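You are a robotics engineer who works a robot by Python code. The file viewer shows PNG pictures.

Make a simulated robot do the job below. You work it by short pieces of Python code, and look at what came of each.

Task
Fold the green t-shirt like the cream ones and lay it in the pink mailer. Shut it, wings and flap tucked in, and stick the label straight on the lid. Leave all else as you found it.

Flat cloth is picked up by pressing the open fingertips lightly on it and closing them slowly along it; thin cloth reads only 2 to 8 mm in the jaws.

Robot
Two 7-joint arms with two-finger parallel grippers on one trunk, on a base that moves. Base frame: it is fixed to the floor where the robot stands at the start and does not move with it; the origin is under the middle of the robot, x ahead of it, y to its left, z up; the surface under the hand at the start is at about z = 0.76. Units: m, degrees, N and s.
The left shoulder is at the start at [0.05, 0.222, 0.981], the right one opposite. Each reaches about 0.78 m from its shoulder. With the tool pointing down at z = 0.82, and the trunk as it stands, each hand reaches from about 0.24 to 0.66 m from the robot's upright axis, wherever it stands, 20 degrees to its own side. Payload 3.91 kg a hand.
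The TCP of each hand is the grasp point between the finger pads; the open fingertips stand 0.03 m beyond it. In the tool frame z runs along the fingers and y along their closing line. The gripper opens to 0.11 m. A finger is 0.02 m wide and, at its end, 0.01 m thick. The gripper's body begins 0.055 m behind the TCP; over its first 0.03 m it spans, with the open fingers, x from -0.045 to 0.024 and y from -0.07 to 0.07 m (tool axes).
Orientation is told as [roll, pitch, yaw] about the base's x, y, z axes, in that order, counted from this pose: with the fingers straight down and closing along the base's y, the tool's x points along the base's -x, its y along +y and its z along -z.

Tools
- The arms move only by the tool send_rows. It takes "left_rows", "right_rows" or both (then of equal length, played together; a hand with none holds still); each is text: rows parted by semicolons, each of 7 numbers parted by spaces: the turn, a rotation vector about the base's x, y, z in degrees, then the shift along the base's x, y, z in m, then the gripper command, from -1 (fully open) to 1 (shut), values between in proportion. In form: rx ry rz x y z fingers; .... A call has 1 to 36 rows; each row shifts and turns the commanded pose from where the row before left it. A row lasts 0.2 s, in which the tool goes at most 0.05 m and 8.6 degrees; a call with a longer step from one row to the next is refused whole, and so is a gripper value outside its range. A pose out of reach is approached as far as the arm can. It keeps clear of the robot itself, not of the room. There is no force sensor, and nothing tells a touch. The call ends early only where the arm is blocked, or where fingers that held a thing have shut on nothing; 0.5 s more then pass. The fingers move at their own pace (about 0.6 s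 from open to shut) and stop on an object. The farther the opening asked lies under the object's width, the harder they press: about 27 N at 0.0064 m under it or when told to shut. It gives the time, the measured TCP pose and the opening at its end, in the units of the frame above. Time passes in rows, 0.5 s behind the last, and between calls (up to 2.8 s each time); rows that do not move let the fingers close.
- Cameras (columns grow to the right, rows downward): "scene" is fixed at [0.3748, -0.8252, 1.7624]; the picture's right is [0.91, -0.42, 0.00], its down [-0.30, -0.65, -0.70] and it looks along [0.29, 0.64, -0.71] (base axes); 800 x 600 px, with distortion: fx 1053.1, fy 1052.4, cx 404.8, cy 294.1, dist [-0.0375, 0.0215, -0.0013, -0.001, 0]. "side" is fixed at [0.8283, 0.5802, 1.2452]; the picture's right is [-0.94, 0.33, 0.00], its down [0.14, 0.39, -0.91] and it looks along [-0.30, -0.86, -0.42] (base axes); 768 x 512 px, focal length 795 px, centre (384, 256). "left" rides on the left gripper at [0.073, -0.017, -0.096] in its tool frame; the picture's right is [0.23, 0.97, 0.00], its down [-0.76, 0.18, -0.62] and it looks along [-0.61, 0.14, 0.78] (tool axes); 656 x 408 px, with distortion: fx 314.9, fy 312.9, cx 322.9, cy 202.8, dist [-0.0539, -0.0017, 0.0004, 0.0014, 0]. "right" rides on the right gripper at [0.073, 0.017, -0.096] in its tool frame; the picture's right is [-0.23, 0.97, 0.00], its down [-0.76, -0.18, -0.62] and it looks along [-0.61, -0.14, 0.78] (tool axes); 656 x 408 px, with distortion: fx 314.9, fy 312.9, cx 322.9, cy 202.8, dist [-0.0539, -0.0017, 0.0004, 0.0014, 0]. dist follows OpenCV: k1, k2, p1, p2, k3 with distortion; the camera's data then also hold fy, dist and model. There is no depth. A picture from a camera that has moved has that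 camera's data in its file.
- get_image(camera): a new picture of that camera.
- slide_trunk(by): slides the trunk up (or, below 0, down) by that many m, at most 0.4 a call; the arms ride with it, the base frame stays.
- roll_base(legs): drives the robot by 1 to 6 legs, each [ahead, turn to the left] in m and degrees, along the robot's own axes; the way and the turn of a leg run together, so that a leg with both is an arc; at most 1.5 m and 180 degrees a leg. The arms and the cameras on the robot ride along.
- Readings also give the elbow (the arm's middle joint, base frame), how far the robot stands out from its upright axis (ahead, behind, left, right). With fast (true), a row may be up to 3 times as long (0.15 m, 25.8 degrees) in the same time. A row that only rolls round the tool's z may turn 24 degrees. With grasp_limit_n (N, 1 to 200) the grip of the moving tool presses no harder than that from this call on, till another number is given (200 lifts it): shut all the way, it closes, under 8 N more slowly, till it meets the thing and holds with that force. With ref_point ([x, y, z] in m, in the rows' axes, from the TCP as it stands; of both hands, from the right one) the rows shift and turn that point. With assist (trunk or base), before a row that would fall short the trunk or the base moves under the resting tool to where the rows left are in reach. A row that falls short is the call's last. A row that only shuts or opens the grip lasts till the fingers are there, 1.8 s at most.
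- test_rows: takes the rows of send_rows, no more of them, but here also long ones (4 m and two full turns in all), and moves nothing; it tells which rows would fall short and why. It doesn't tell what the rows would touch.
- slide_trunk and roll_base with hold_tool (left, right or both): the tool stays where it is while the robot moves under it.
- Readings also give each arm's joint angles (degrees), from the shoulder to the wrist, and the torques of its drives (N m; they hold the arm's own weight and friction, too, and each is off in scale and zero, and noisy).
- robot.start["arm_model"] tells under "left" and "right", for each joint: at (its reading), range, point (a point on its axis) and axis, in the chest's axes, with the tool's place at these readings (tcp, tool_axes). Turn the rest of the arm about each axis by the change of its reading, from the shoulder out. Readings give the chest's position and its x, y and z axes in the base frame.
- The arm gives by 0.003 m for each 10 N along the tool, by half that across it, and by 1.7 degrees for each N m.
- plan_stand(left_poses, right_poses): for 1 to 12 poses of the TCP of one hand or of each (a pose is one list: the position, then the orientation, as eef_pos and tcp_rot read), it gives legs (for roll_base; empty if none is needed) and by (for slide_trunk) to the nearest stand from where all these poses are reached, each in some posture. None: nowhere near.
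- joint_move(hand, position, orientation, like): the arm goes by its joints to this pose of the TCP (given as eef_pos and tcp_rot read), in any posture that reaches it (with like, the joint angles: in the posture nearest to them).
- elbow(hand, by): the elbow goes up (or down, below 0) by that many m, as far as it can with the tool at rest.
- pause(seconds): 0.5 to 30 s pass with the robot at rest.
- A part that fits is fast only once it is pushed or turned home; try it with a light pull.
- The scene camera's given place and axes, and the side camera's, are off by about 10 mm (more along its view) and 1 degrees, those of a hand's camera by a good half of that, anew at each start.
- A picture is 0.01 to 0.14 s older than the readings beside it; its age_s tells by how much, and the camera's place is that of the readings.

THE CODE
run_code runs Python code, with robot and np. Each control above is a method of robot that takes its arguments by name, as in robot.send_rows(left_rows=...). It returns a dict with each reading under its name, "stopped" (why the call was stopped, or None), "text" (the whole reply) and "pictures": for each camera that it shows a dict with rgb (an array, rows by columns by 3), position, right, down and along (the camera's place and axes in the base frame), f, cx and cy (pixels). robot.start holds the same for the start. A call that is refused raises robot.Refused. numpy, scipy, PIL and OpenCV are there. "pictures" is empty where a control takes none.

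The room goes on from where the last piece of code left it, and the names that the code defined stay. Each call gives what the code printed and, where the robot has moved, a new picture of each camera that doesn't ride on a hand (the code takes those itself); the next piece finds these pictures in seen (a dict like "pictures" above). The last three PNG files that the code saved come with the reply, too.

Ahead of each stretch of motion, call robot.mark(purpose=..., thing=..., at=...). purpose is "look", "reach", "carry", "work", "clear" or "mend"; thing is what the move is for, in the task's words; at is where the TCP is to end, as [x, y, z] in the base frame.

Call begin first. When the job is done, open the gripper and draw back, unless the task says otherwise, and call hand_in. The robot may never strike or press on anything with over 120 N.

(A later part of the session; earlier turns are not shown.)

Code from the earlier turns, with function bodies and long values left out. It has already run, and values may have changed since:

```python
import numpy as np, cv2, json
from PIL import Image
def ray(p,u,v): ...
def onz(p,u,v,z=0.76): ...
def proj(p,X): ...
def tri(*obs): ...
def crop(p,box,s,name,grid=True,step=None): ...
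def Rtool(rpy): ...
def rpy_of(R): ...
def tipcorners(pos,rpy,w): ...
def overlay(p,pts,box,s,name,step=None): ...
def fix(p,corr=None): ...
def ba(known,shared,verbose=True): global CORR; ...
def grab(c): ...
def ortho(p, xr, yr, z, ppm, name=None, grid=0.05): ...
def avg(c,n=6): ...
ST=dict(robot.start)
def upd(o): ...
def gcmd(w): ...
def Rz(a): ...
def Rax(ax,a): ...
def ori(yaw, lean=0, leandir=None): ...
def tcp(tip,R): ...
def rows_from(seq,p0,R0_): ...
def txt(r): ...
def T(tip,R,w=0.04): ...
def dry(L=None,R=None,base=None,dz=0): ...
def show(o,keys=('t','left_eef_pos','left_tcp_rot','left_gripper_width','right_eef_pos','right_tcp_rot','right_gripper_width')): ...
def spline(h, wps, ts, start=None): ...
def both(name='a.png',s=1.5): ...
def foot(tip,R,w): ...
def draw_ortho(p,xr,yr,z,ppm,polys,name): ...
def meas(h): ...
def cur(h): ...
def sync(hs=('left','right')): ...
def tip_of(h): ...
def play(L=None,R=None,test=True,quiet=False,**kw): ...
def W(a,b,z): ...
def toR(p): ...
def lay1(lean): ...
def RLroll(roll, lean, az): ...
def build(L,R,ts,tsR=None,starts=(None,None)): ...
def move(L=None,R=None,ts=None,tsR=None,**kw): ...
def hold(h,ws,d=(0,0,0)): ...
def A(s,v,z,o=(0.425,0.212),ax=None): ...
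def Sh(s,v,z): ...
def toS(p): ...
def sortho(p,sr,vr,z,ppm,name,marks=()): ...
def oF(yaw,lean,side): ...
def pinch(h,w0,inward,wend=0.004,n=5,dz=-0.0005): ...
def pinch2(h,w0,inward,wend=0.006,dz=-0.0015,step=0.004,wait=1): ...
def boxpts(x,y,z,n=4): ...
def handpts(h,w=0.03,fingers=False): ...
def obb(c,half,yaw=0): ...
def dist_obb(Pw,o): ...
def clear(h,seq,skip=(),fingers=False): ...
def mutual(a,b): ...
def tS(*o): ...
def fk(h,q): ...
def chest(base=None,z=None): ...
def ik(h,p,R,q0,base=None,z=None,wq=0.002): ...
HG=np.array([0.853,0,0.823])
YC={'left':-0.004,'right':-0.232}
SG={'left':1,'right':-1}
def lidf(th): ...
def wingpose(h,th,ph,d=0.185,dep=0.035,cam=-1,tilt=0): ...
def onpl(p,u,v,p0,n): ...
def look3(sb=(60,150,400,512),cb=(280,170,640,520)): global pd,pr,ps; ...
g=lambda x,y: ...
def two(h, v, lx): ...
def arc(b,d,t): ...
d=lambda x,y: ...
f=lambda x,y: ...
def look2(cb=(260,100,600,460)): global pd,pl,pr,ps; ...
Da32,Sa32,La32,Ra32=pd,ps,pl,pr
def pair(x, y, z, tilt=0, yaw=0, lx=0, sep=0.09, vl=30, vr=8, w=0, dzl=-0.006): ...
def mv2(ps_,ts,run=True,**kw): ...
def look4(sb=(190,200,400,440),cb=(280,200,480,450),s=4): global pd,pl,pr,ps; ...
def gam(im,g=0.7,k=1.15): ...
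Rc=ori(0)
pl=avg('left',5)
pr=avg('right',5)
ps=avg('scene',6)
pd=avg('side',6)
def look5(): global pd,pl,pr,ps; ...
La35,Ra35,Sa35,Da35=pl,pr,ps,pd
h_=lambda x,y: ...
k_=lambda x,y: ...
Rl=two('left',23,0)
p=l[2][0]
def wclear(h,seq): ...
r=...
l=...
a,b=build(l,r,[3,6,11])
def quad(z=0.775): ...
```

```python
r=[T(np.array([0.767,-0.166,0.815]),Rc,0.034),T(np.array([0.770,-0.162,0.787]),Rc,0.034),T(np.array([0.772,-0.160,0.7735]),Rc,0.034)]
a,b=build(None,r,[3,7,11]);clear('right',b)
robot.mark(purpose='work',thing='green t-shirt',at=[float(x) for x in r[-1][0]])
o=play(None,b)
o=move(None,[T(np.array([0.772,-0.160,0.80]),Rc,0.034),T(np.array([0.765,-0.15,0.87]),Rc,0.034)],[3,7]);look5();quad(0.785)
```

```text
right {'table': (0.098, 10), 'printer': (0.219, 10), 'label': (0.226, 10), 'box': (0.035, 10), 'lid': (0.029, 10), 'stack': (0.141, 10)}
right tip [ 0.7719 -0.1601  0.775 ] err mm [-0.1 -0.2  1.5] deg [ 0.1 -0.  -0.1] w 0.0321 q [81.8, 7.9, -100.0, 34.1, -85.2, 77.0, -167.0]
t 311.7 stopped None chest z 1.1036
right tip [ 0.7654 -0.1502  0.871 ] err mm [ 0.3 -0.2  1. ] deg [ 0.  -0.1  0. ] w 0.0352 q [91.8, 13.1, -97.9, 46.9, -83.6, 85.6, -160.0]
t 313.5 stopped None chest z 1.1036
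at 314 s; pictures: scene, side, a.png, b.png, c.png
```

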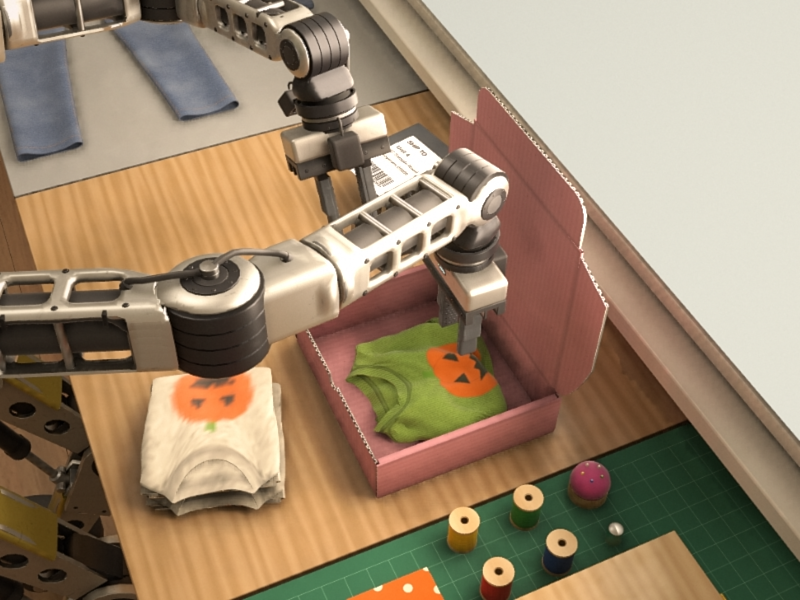

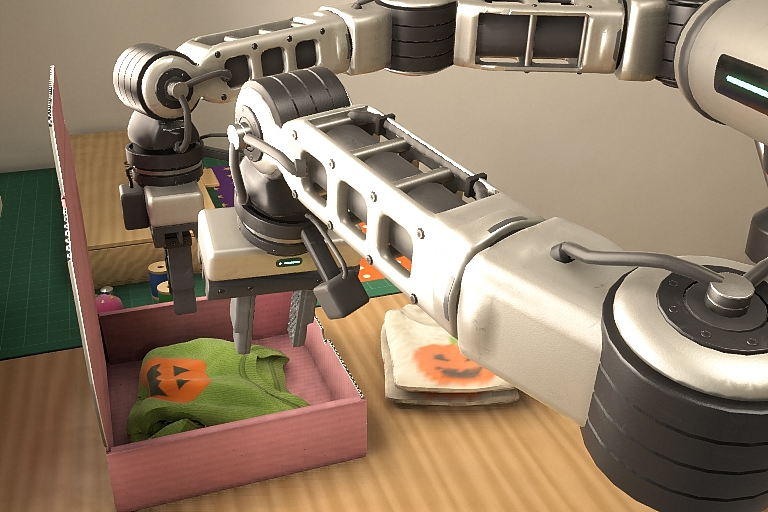

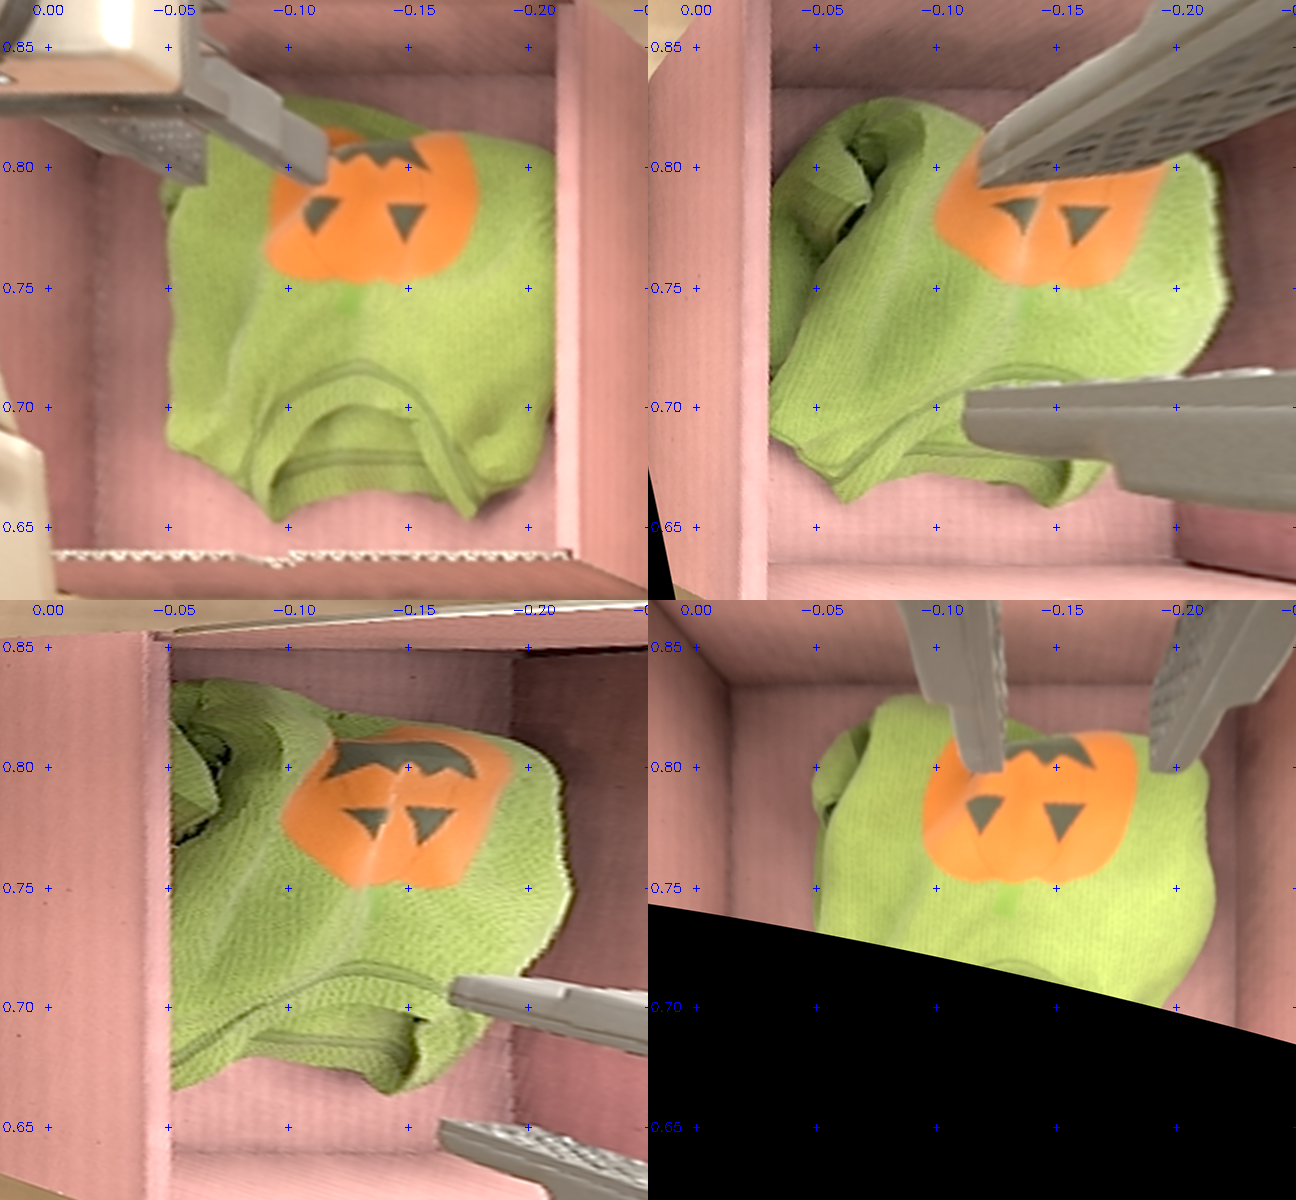

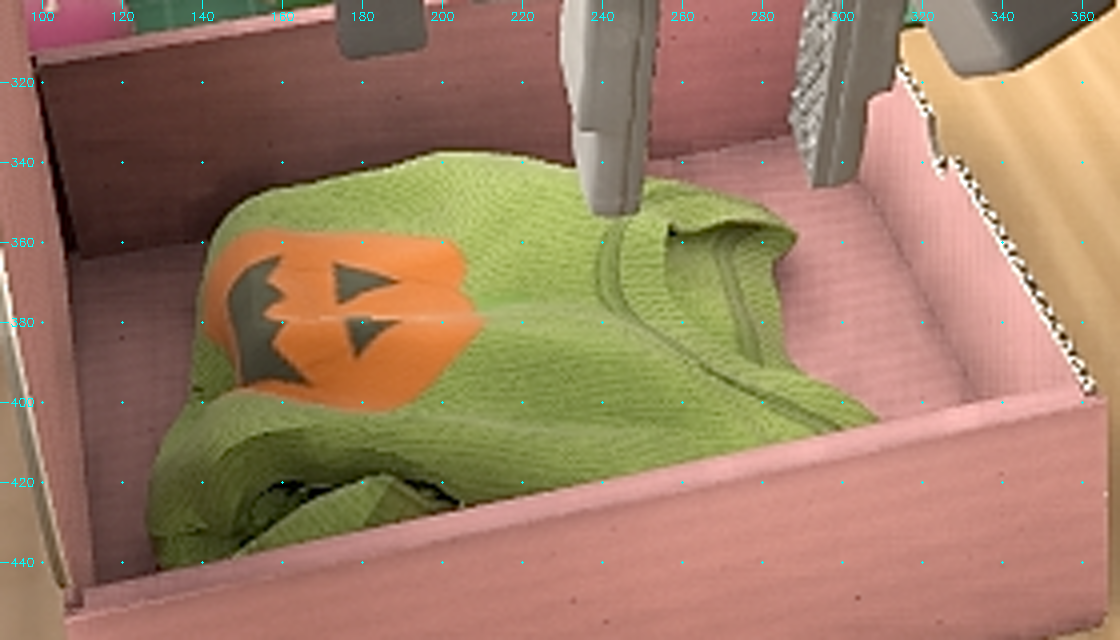

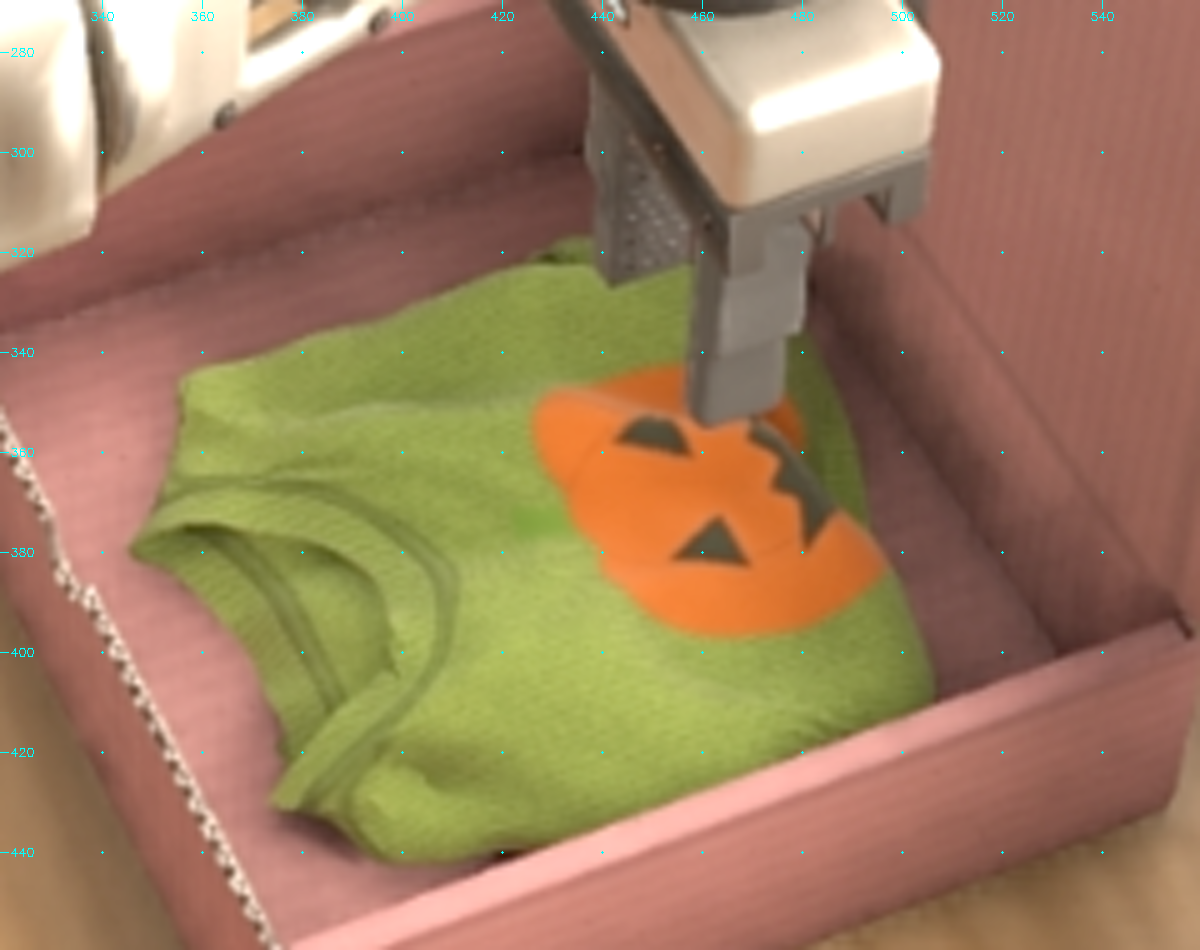

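```python
La37,Ra37,Sa37,Da37=pl,pr,ps,pd
zf=0.7675
r=[T(np.array([0.752,-0.195,0.86]),two('right',-3,0)@Rz(-45),0.05),T(np.array([0.752,-0.220,0.83]),two('right',-6,0),0.055),T(np.array([0.752,-0.2215,zf]),two('right',-6,0),0.055),T(np.array([0.752,-0.188,zf+0.0005]),two('right',8,0),0.055)]
l=[T(np.array([0.755,-0.01,0.87]),two('left',16,3),0.045),T(np.array([0.768,-0.026,0.825]),two('left',8,4),0.045),T(np.array([0.770,-0.030,zf+0.001]),two('left',7,4),0.045),T(np.array([0.770,-0.058,zf+0.002]),two('left',18,4),0.045)]
print(rpy_of(r[0][1]),rpy_of(r[1][1]),rpy_of(cur('right')[1]))
a,b=build(l,r,[7,13,18,24]);clear('left',a);clear('right',b);mutual(a,b);wclear('left',a);wclear('right',b);dry(a,b);print(len(a))
# wall faces from the right camera
for n,uv in(('right wall foot',(0,0)),): pass
ortho(pr,(0.70,0.87),(-0.26,0.03),0.823,3500,'a.png',grid=0.02);ortho(pr,(0.70,0.87),(-0.26,0.03),0.7635,3500,'b.png',grid=0.02)
```

```text
[ -2.1223  -2.1208 -44.9607] [  0.  -6. -90.] [0. 0. 0.]
left {'table': (0.077, 28), 'printer': (0.085, 24), 'label': (0.069, 21), 'box': (0.014, 28), 'lid': (0.016, 28), 'stack': (0.122, 28)}
right {'table': (0.088, 28), 'printer': (0.241, 27), 'label': (0.248, 27), 'box': (0.025, 28), 'lid': (0.025, 11), 'stack': (0.149, 28)}
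hands apart 0.037 28
left {'front': 0.066, 'leftw': 0.011, 'rightw': 0.166}
right {'front': 0.057, 'leftw': 0.121, 'rightw': 0.002}
every row is in reach
29
at 314 s; pictures: scene, side, a.png, b.png
```

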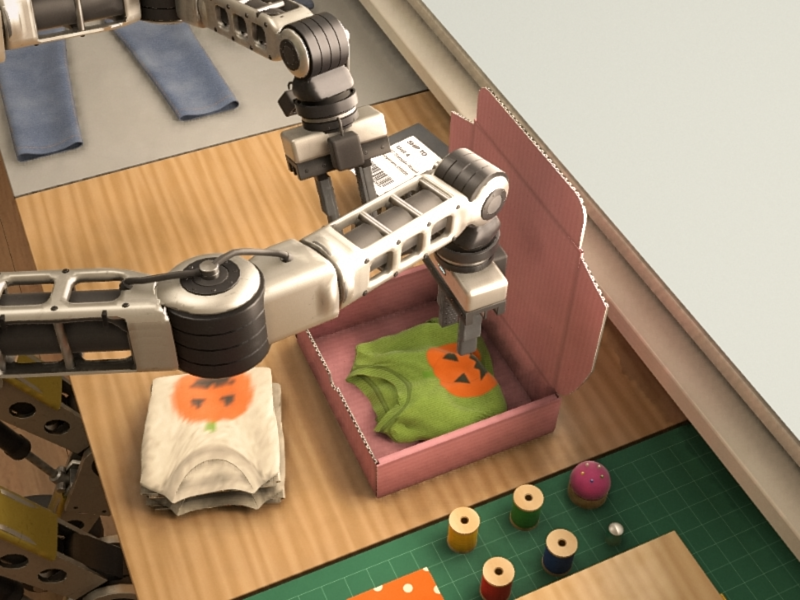

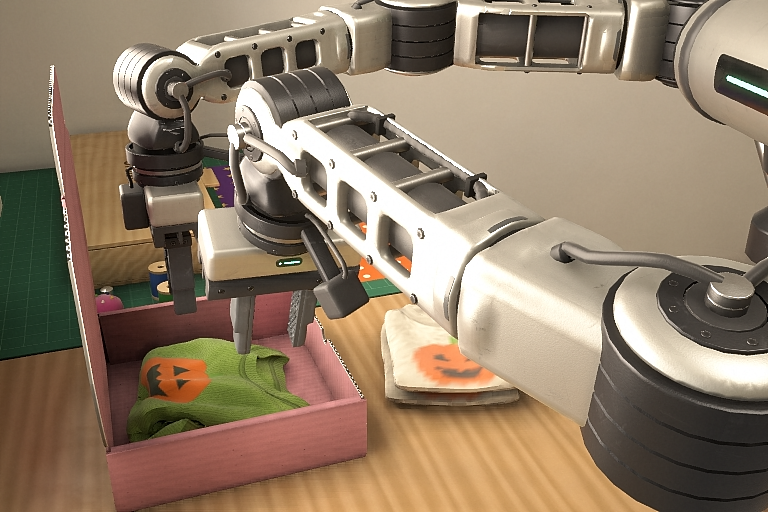

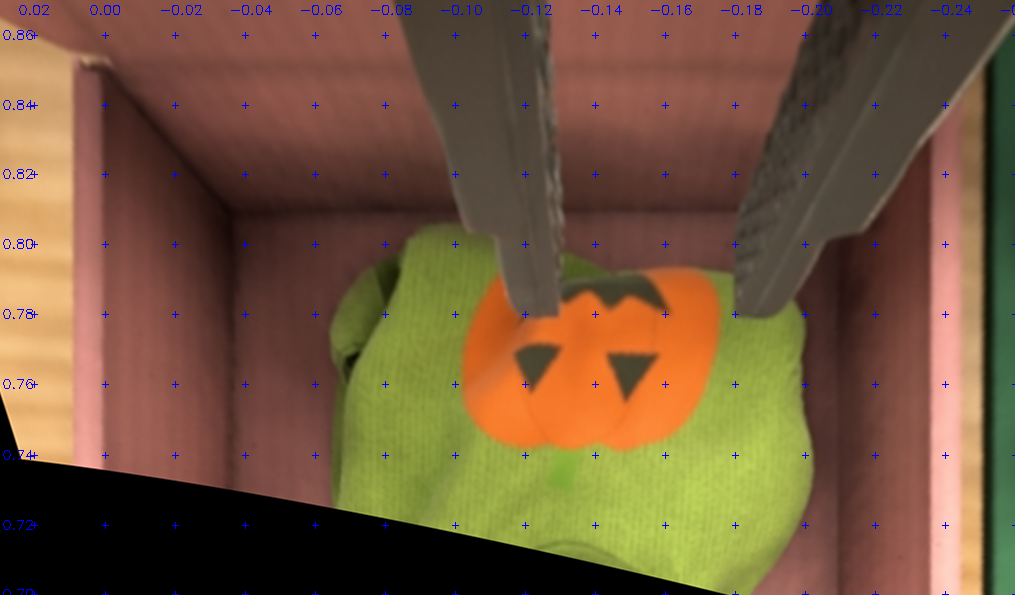

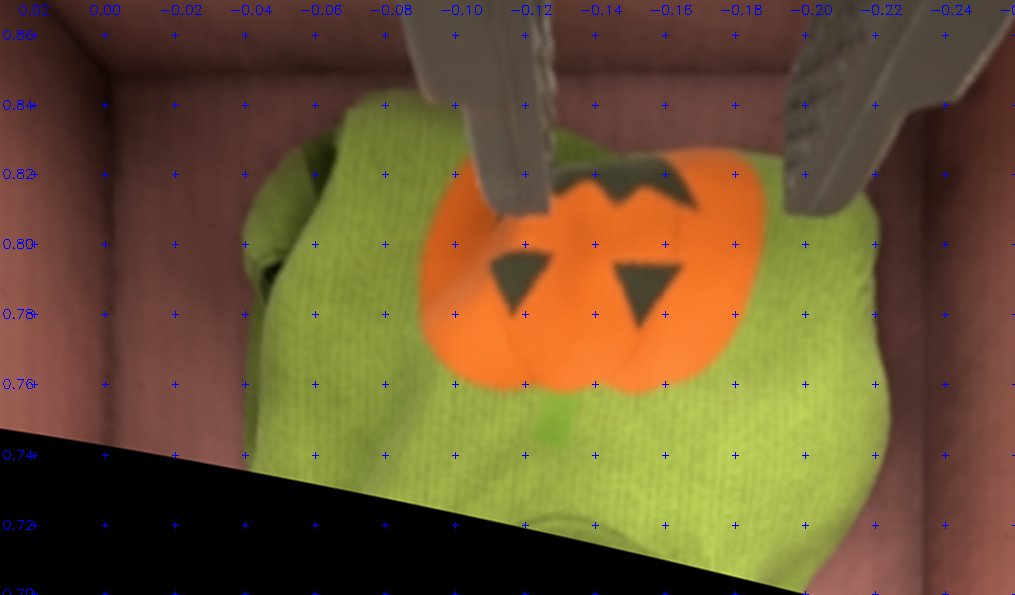

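```python
robot.mark(purpose='work',thing='green t-shirt',at=[float(x) for x in r[-1][0]])
o=play(a,b);look5()
```

```text
left tip [ 0.7692 -0.057   0.7697] err mm [-0.9  1.   0.1] deg [-0.  -0.2  0.2] w 0.0445 q [72.5, 3.0, -82.3, 49.3, 78.5, -66.1, -32.6]
right tip [ 0.7523 -0.1879  0.7684] err mm [0.4 0.3 0.4] deg [-0.3  0.1  0.1] w 0.0551 q [81.1, 17.6, -99.0, 41.4, -79.0, 74.7, -81.4]
t 319.7 stopped None chest z 1.1031
at 320 s; pictures: scene, side, a.png, b.png, c.png
```

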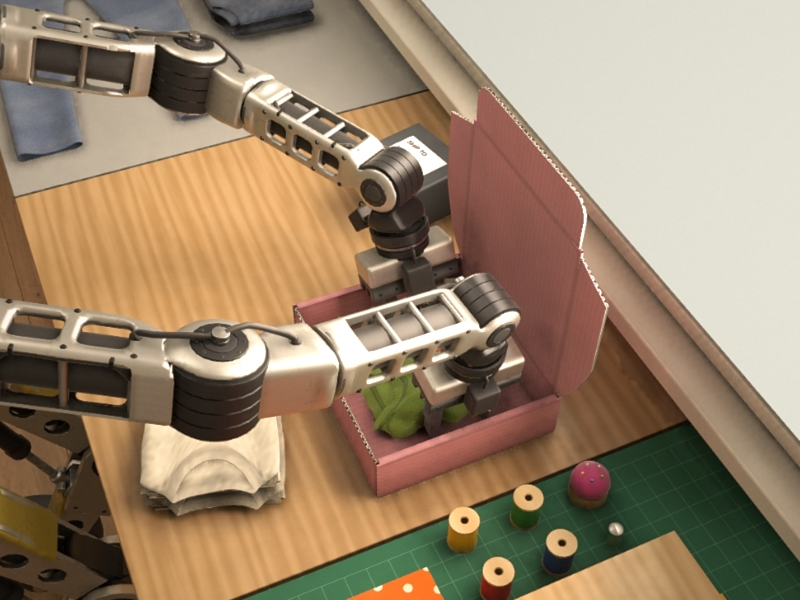

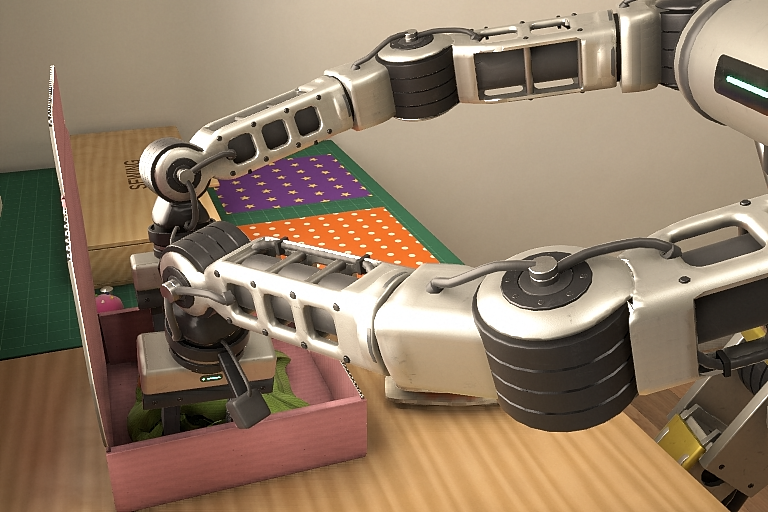

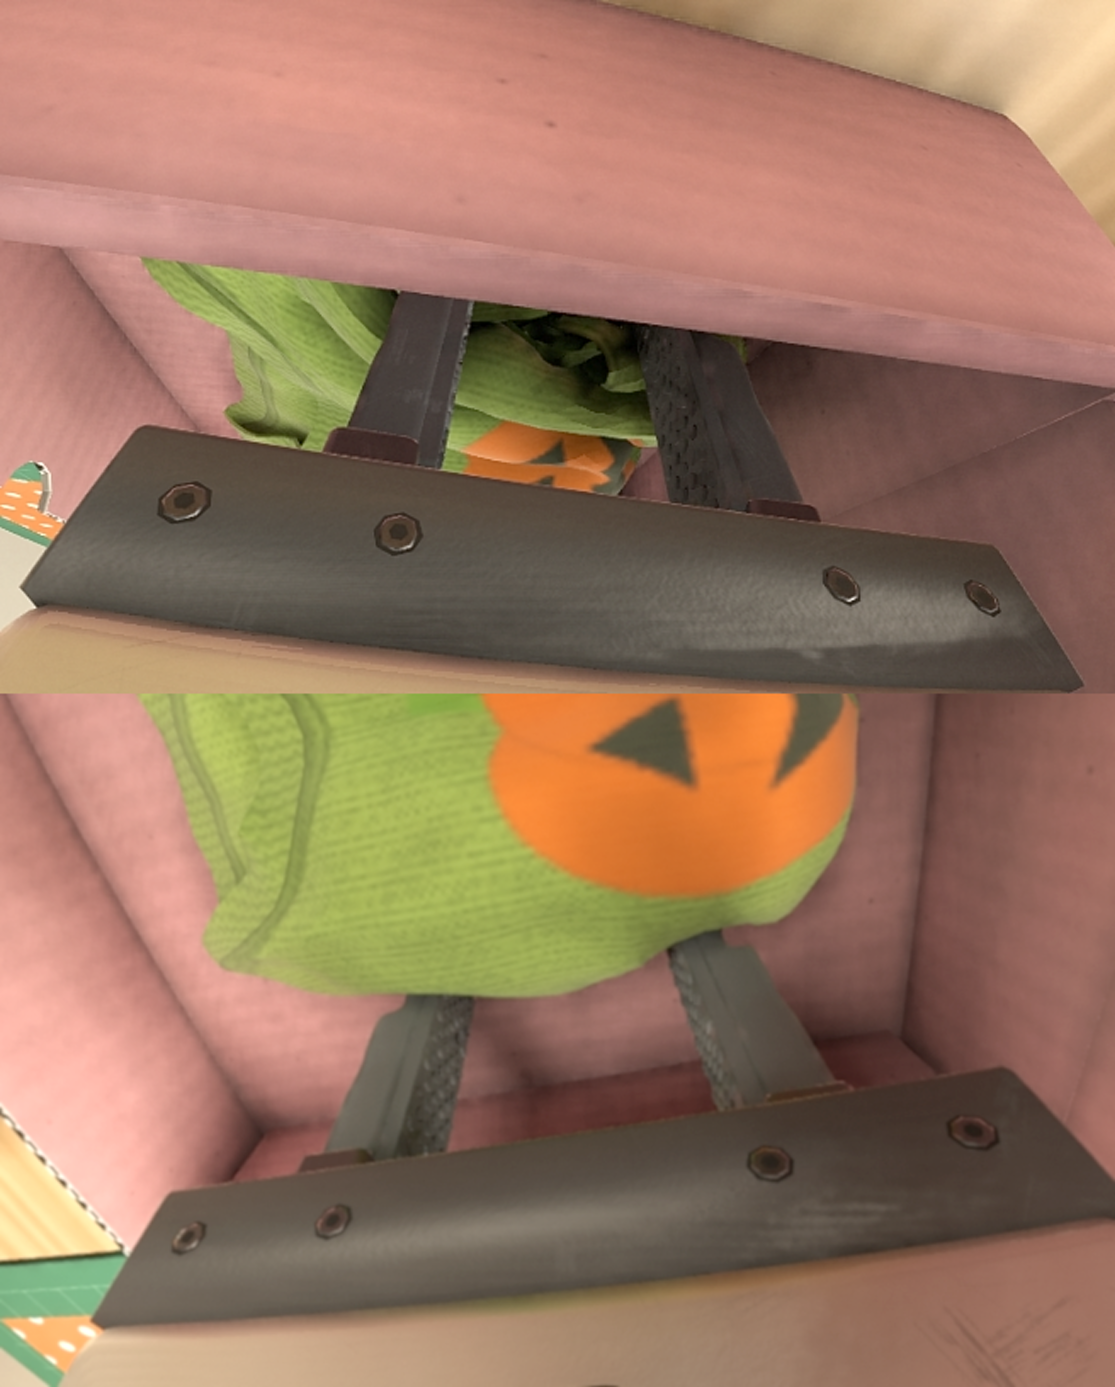

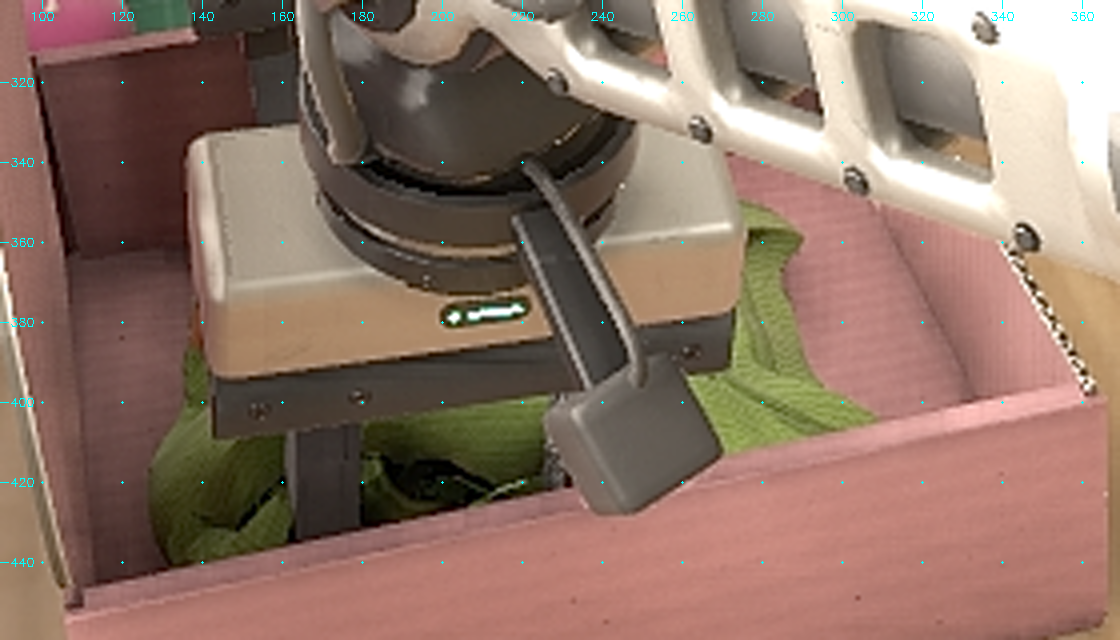

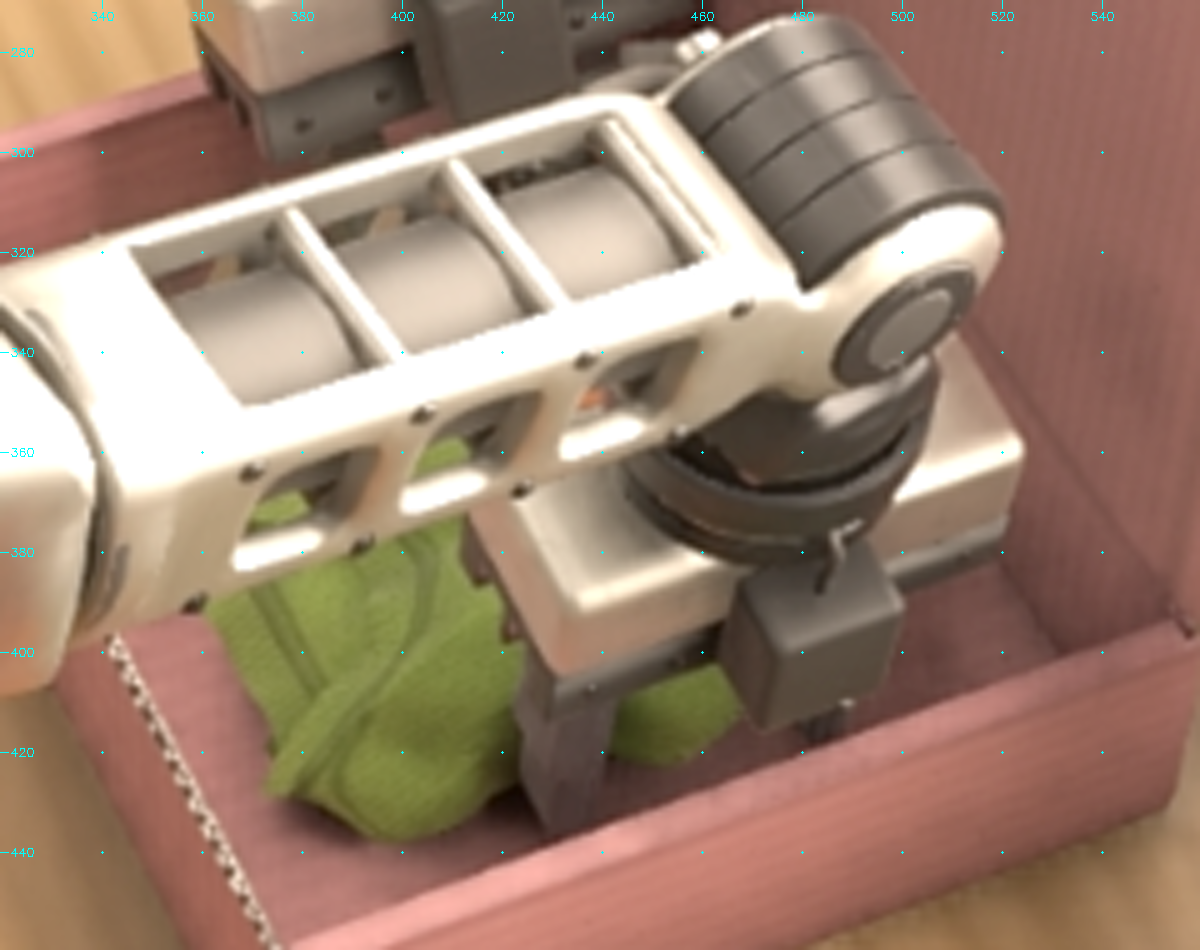

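```python
r=[T(np.array([0.752,-0.205,0.775]),two('right',3,0),0.055),T(np.array([0.745,-0.212,0.85]),two('right',4,4),0.05),T(np.array([0.725,-0.225,0.93]),two('right',6,10),0.04)]
l=[T(np.array([0.769,-0.040,0.778]),two('left',12,4),0.045),T(np.array([0.758,-0.022,0.85]),two('left',12,6),0.04),T(np.array([0.73,-0.0,0.94]),two('left',14,10),0.04)]
a,b=build(l,r,[3,7,11]);clear('left',a);clear('right',b);mutual(a,b);wclear('left',a);wclear('right',b)
robot.mark(purpose='clear',thing='green t-shirt',at=[float(x) for x in r[-1][0]])
o=play(a,b);look5();quad(0.785)
```

```text
left {'table': (0.08, 0), 'printer': (0.086, 1), 'label': (0.071, 2), 'box': (0.017, 0), 'lid': (0.017, 0), 'stack': (0.123, 0)}
right {'table': (0.09, 0), 'printer': (0.243, 0), 'label': (0.249, 0), 'box': (0.027, 0), 'lid': (0.029, 0), 'stack': (0.15, 0)}
hands apart 0.04 0
left {'front': 0.066, 'leftw': 0.015, 'rightw': 0.168}
right {'front': 0.058, 'leftw': 0.126, 'rightw': 0.012}
left tip [0.7293 0.0001 0.9408] err mm [-0.6 -0.1  0.8] deg [0.3 0.2 0.1] w 0.0417 q [89.2, 18.8, -79.9, 83.6, 81.6, -84.2, -13.3]
right tip [ 0.7251 -0.2252  0.9298] err mm [ 0.1 -0.3 -0.2] deg [ 0.1 -0.   0. ] w 0.0393 q [99.7, 37.9, -98.3, 73.1, -79.9, 78.5, -69.7]
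t 322.6 stopped None chest z 1.1037
at 323 s; pictures: scene, side, a.png, b.png, c.png
```

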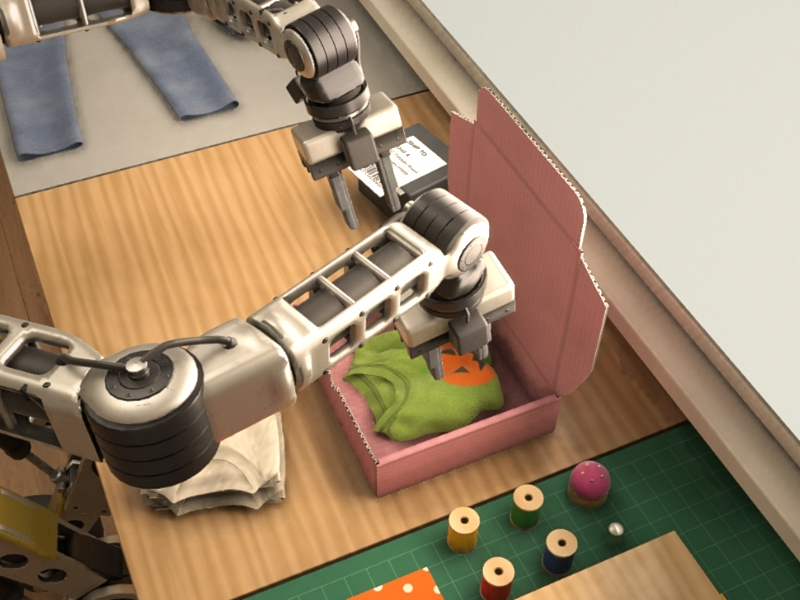

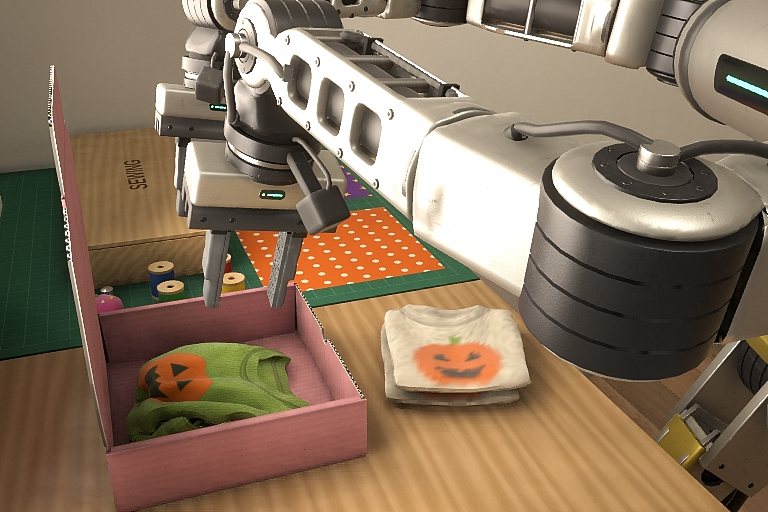

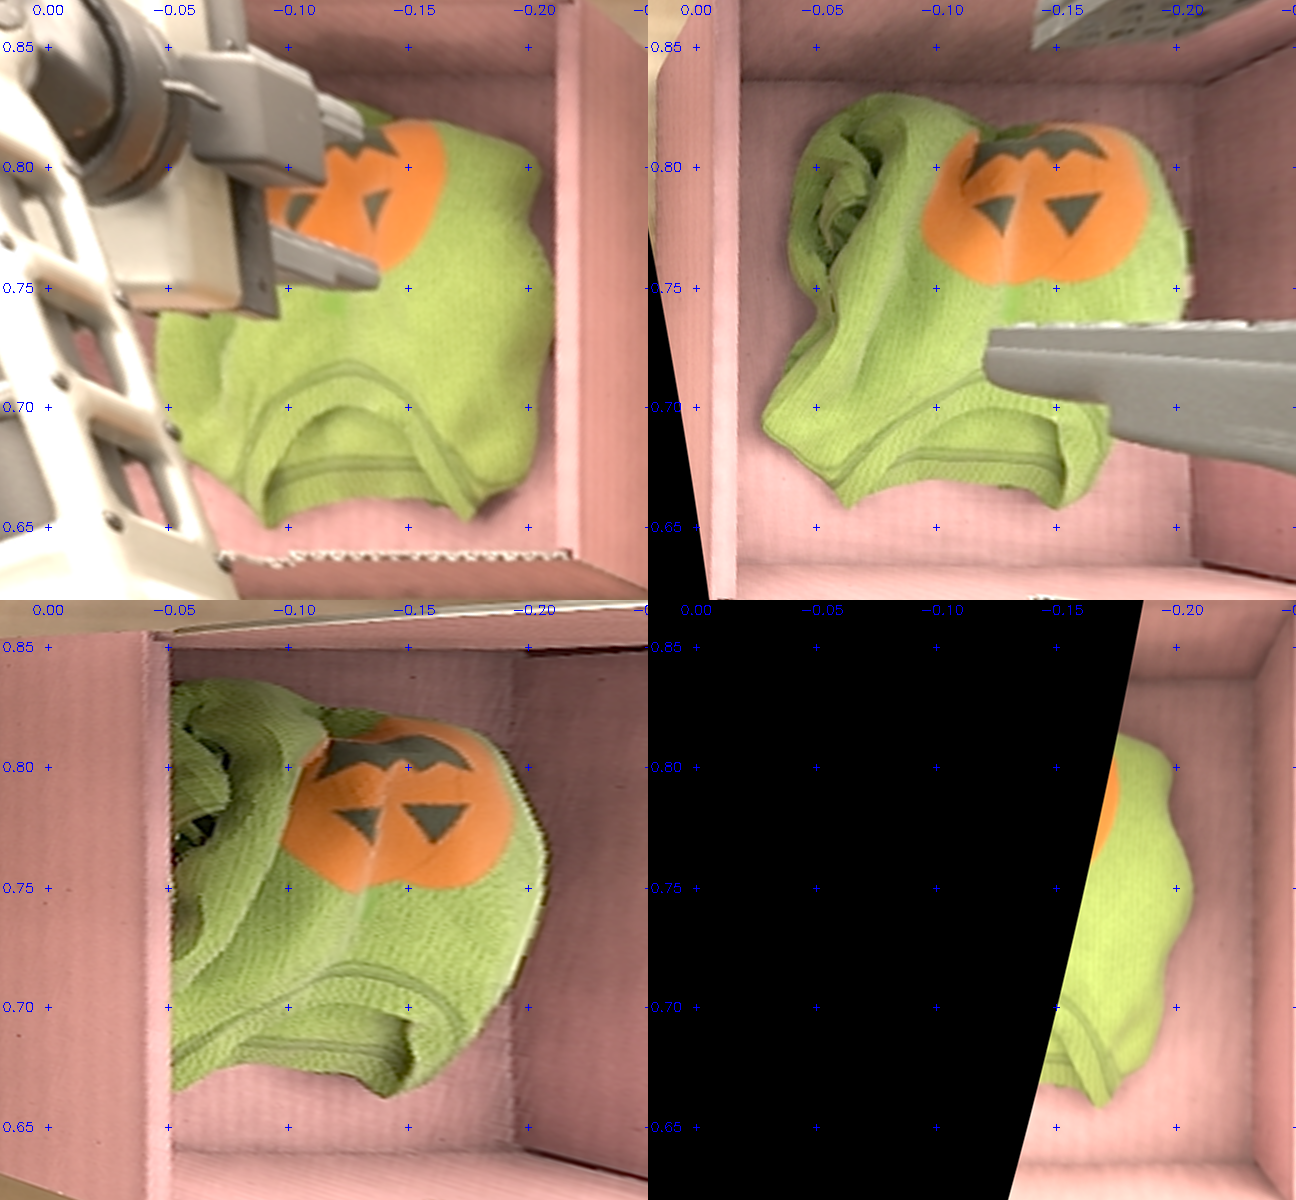

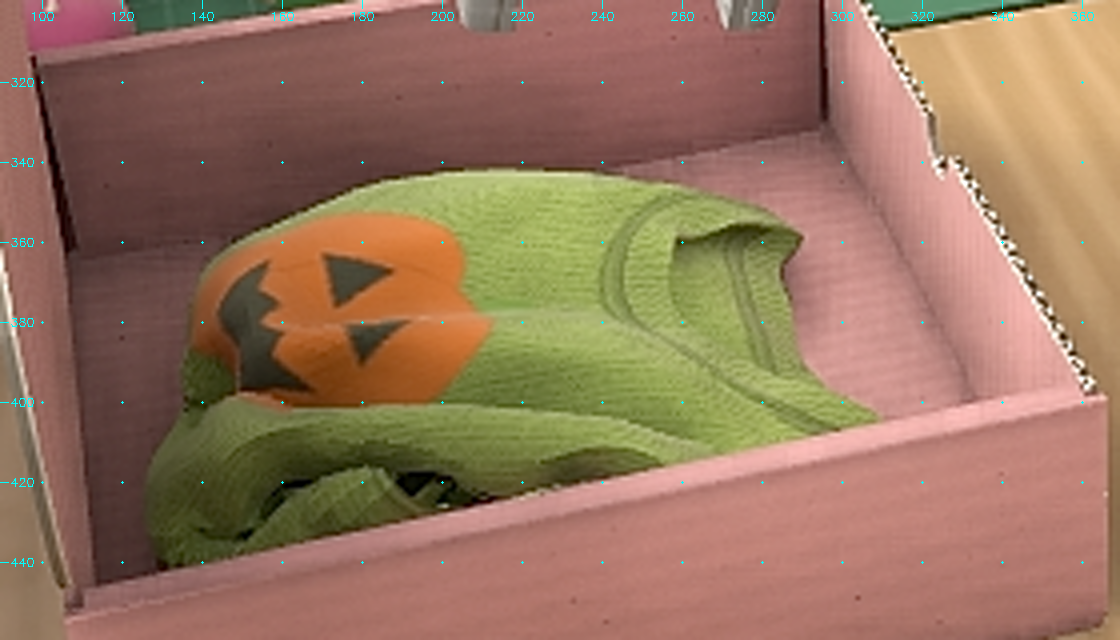

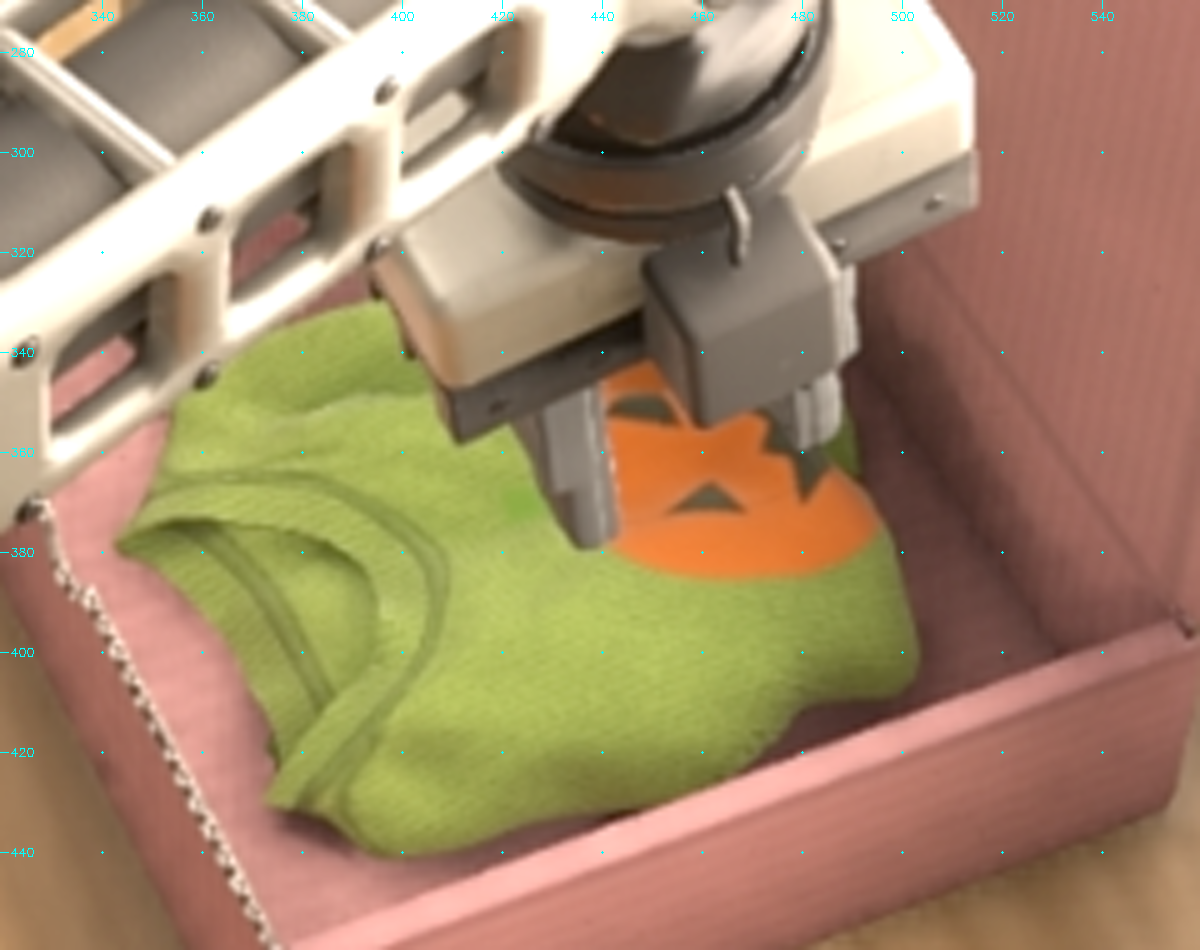

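```python
La38,Ra38,Sa38,Da38=pl,pr,ps,pd
print(HG,YC,SG)
def rect(p,x,yr,zr,ppm,name=None):
    # view of the plane x=const as seen from the robot: left=+y
    H=int((zr[1]-zr[0])*ppm);Wd=int((yr[1]-yr[0])*ppm)
    zs=zr[1]-(np.arange(H)+.5)/ppm;ys=yr[1]-(np.arange(Wd)+.5)/ppm
    Z,Y=np.meshgrid(zs,ys,indexing='ij');X=np.stack([np.full_like(Z,x),Y,Z],-1).reshape(-1,3)
    uv=proj(p,X);bad=((X-p['position'])@p['along']<=0.02);uv[bad]=-9
    r_=(X-p['position']);bad=np.hypot(r_@p['right'],r_@p['down'])>1.7*(r_@p['along']);uv[bad]=-9
    im=cv2.remap(p['rgb'],uv[:,0].reshape(H,Wd).astype('f4'),uv[:,1].reshape(H,Wd).astype('f4'),cv2.INTER_CUBIC)
    for z in np.arange(np.ceil(zr[0]/0.02),zr[1]/0.02)*0.02:
        v=int((zr[1]-z)*ppm);cv2.putText(im,f'{z:.2f}',(2,v+4),0,0.4,(0,0,255),1)
        for y in np.arange(np.ceil(yr[0]/0.02),yr[1]/0.02)*0.02: cv2.circle(im,(int((yr[1]-y)*ppm),v),1,(0,0,255),-1)
    for y in np.arange(np.ceil(yr[0]/0.04),yr[1]/0.04)*0.04: cv2.putText(im,f'{y:.2f}',(int((yr[1]-y)*ppm)-16,12),0,0.4,(0,0,255),1)
    if name: Image.fromarray(im).save(name)
    return im
rect(Sa35,0.852,(-0.31,0.08),(0.80,1.12),3000,'a.png');rect(La38,0.852,(-0.31,0.08),(0.80,1.12),3000,'b.png');rect(La32,0.852,(-0.31,0.08),(0.80,1.12),3000,'c.png')
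```

```text
[0.853 0.    0.823] {'left': -0.004, 'right': -0.232} {'left': 1, 'right': -1}
at 323 s; pictures: a.png, b.png, c.png
```

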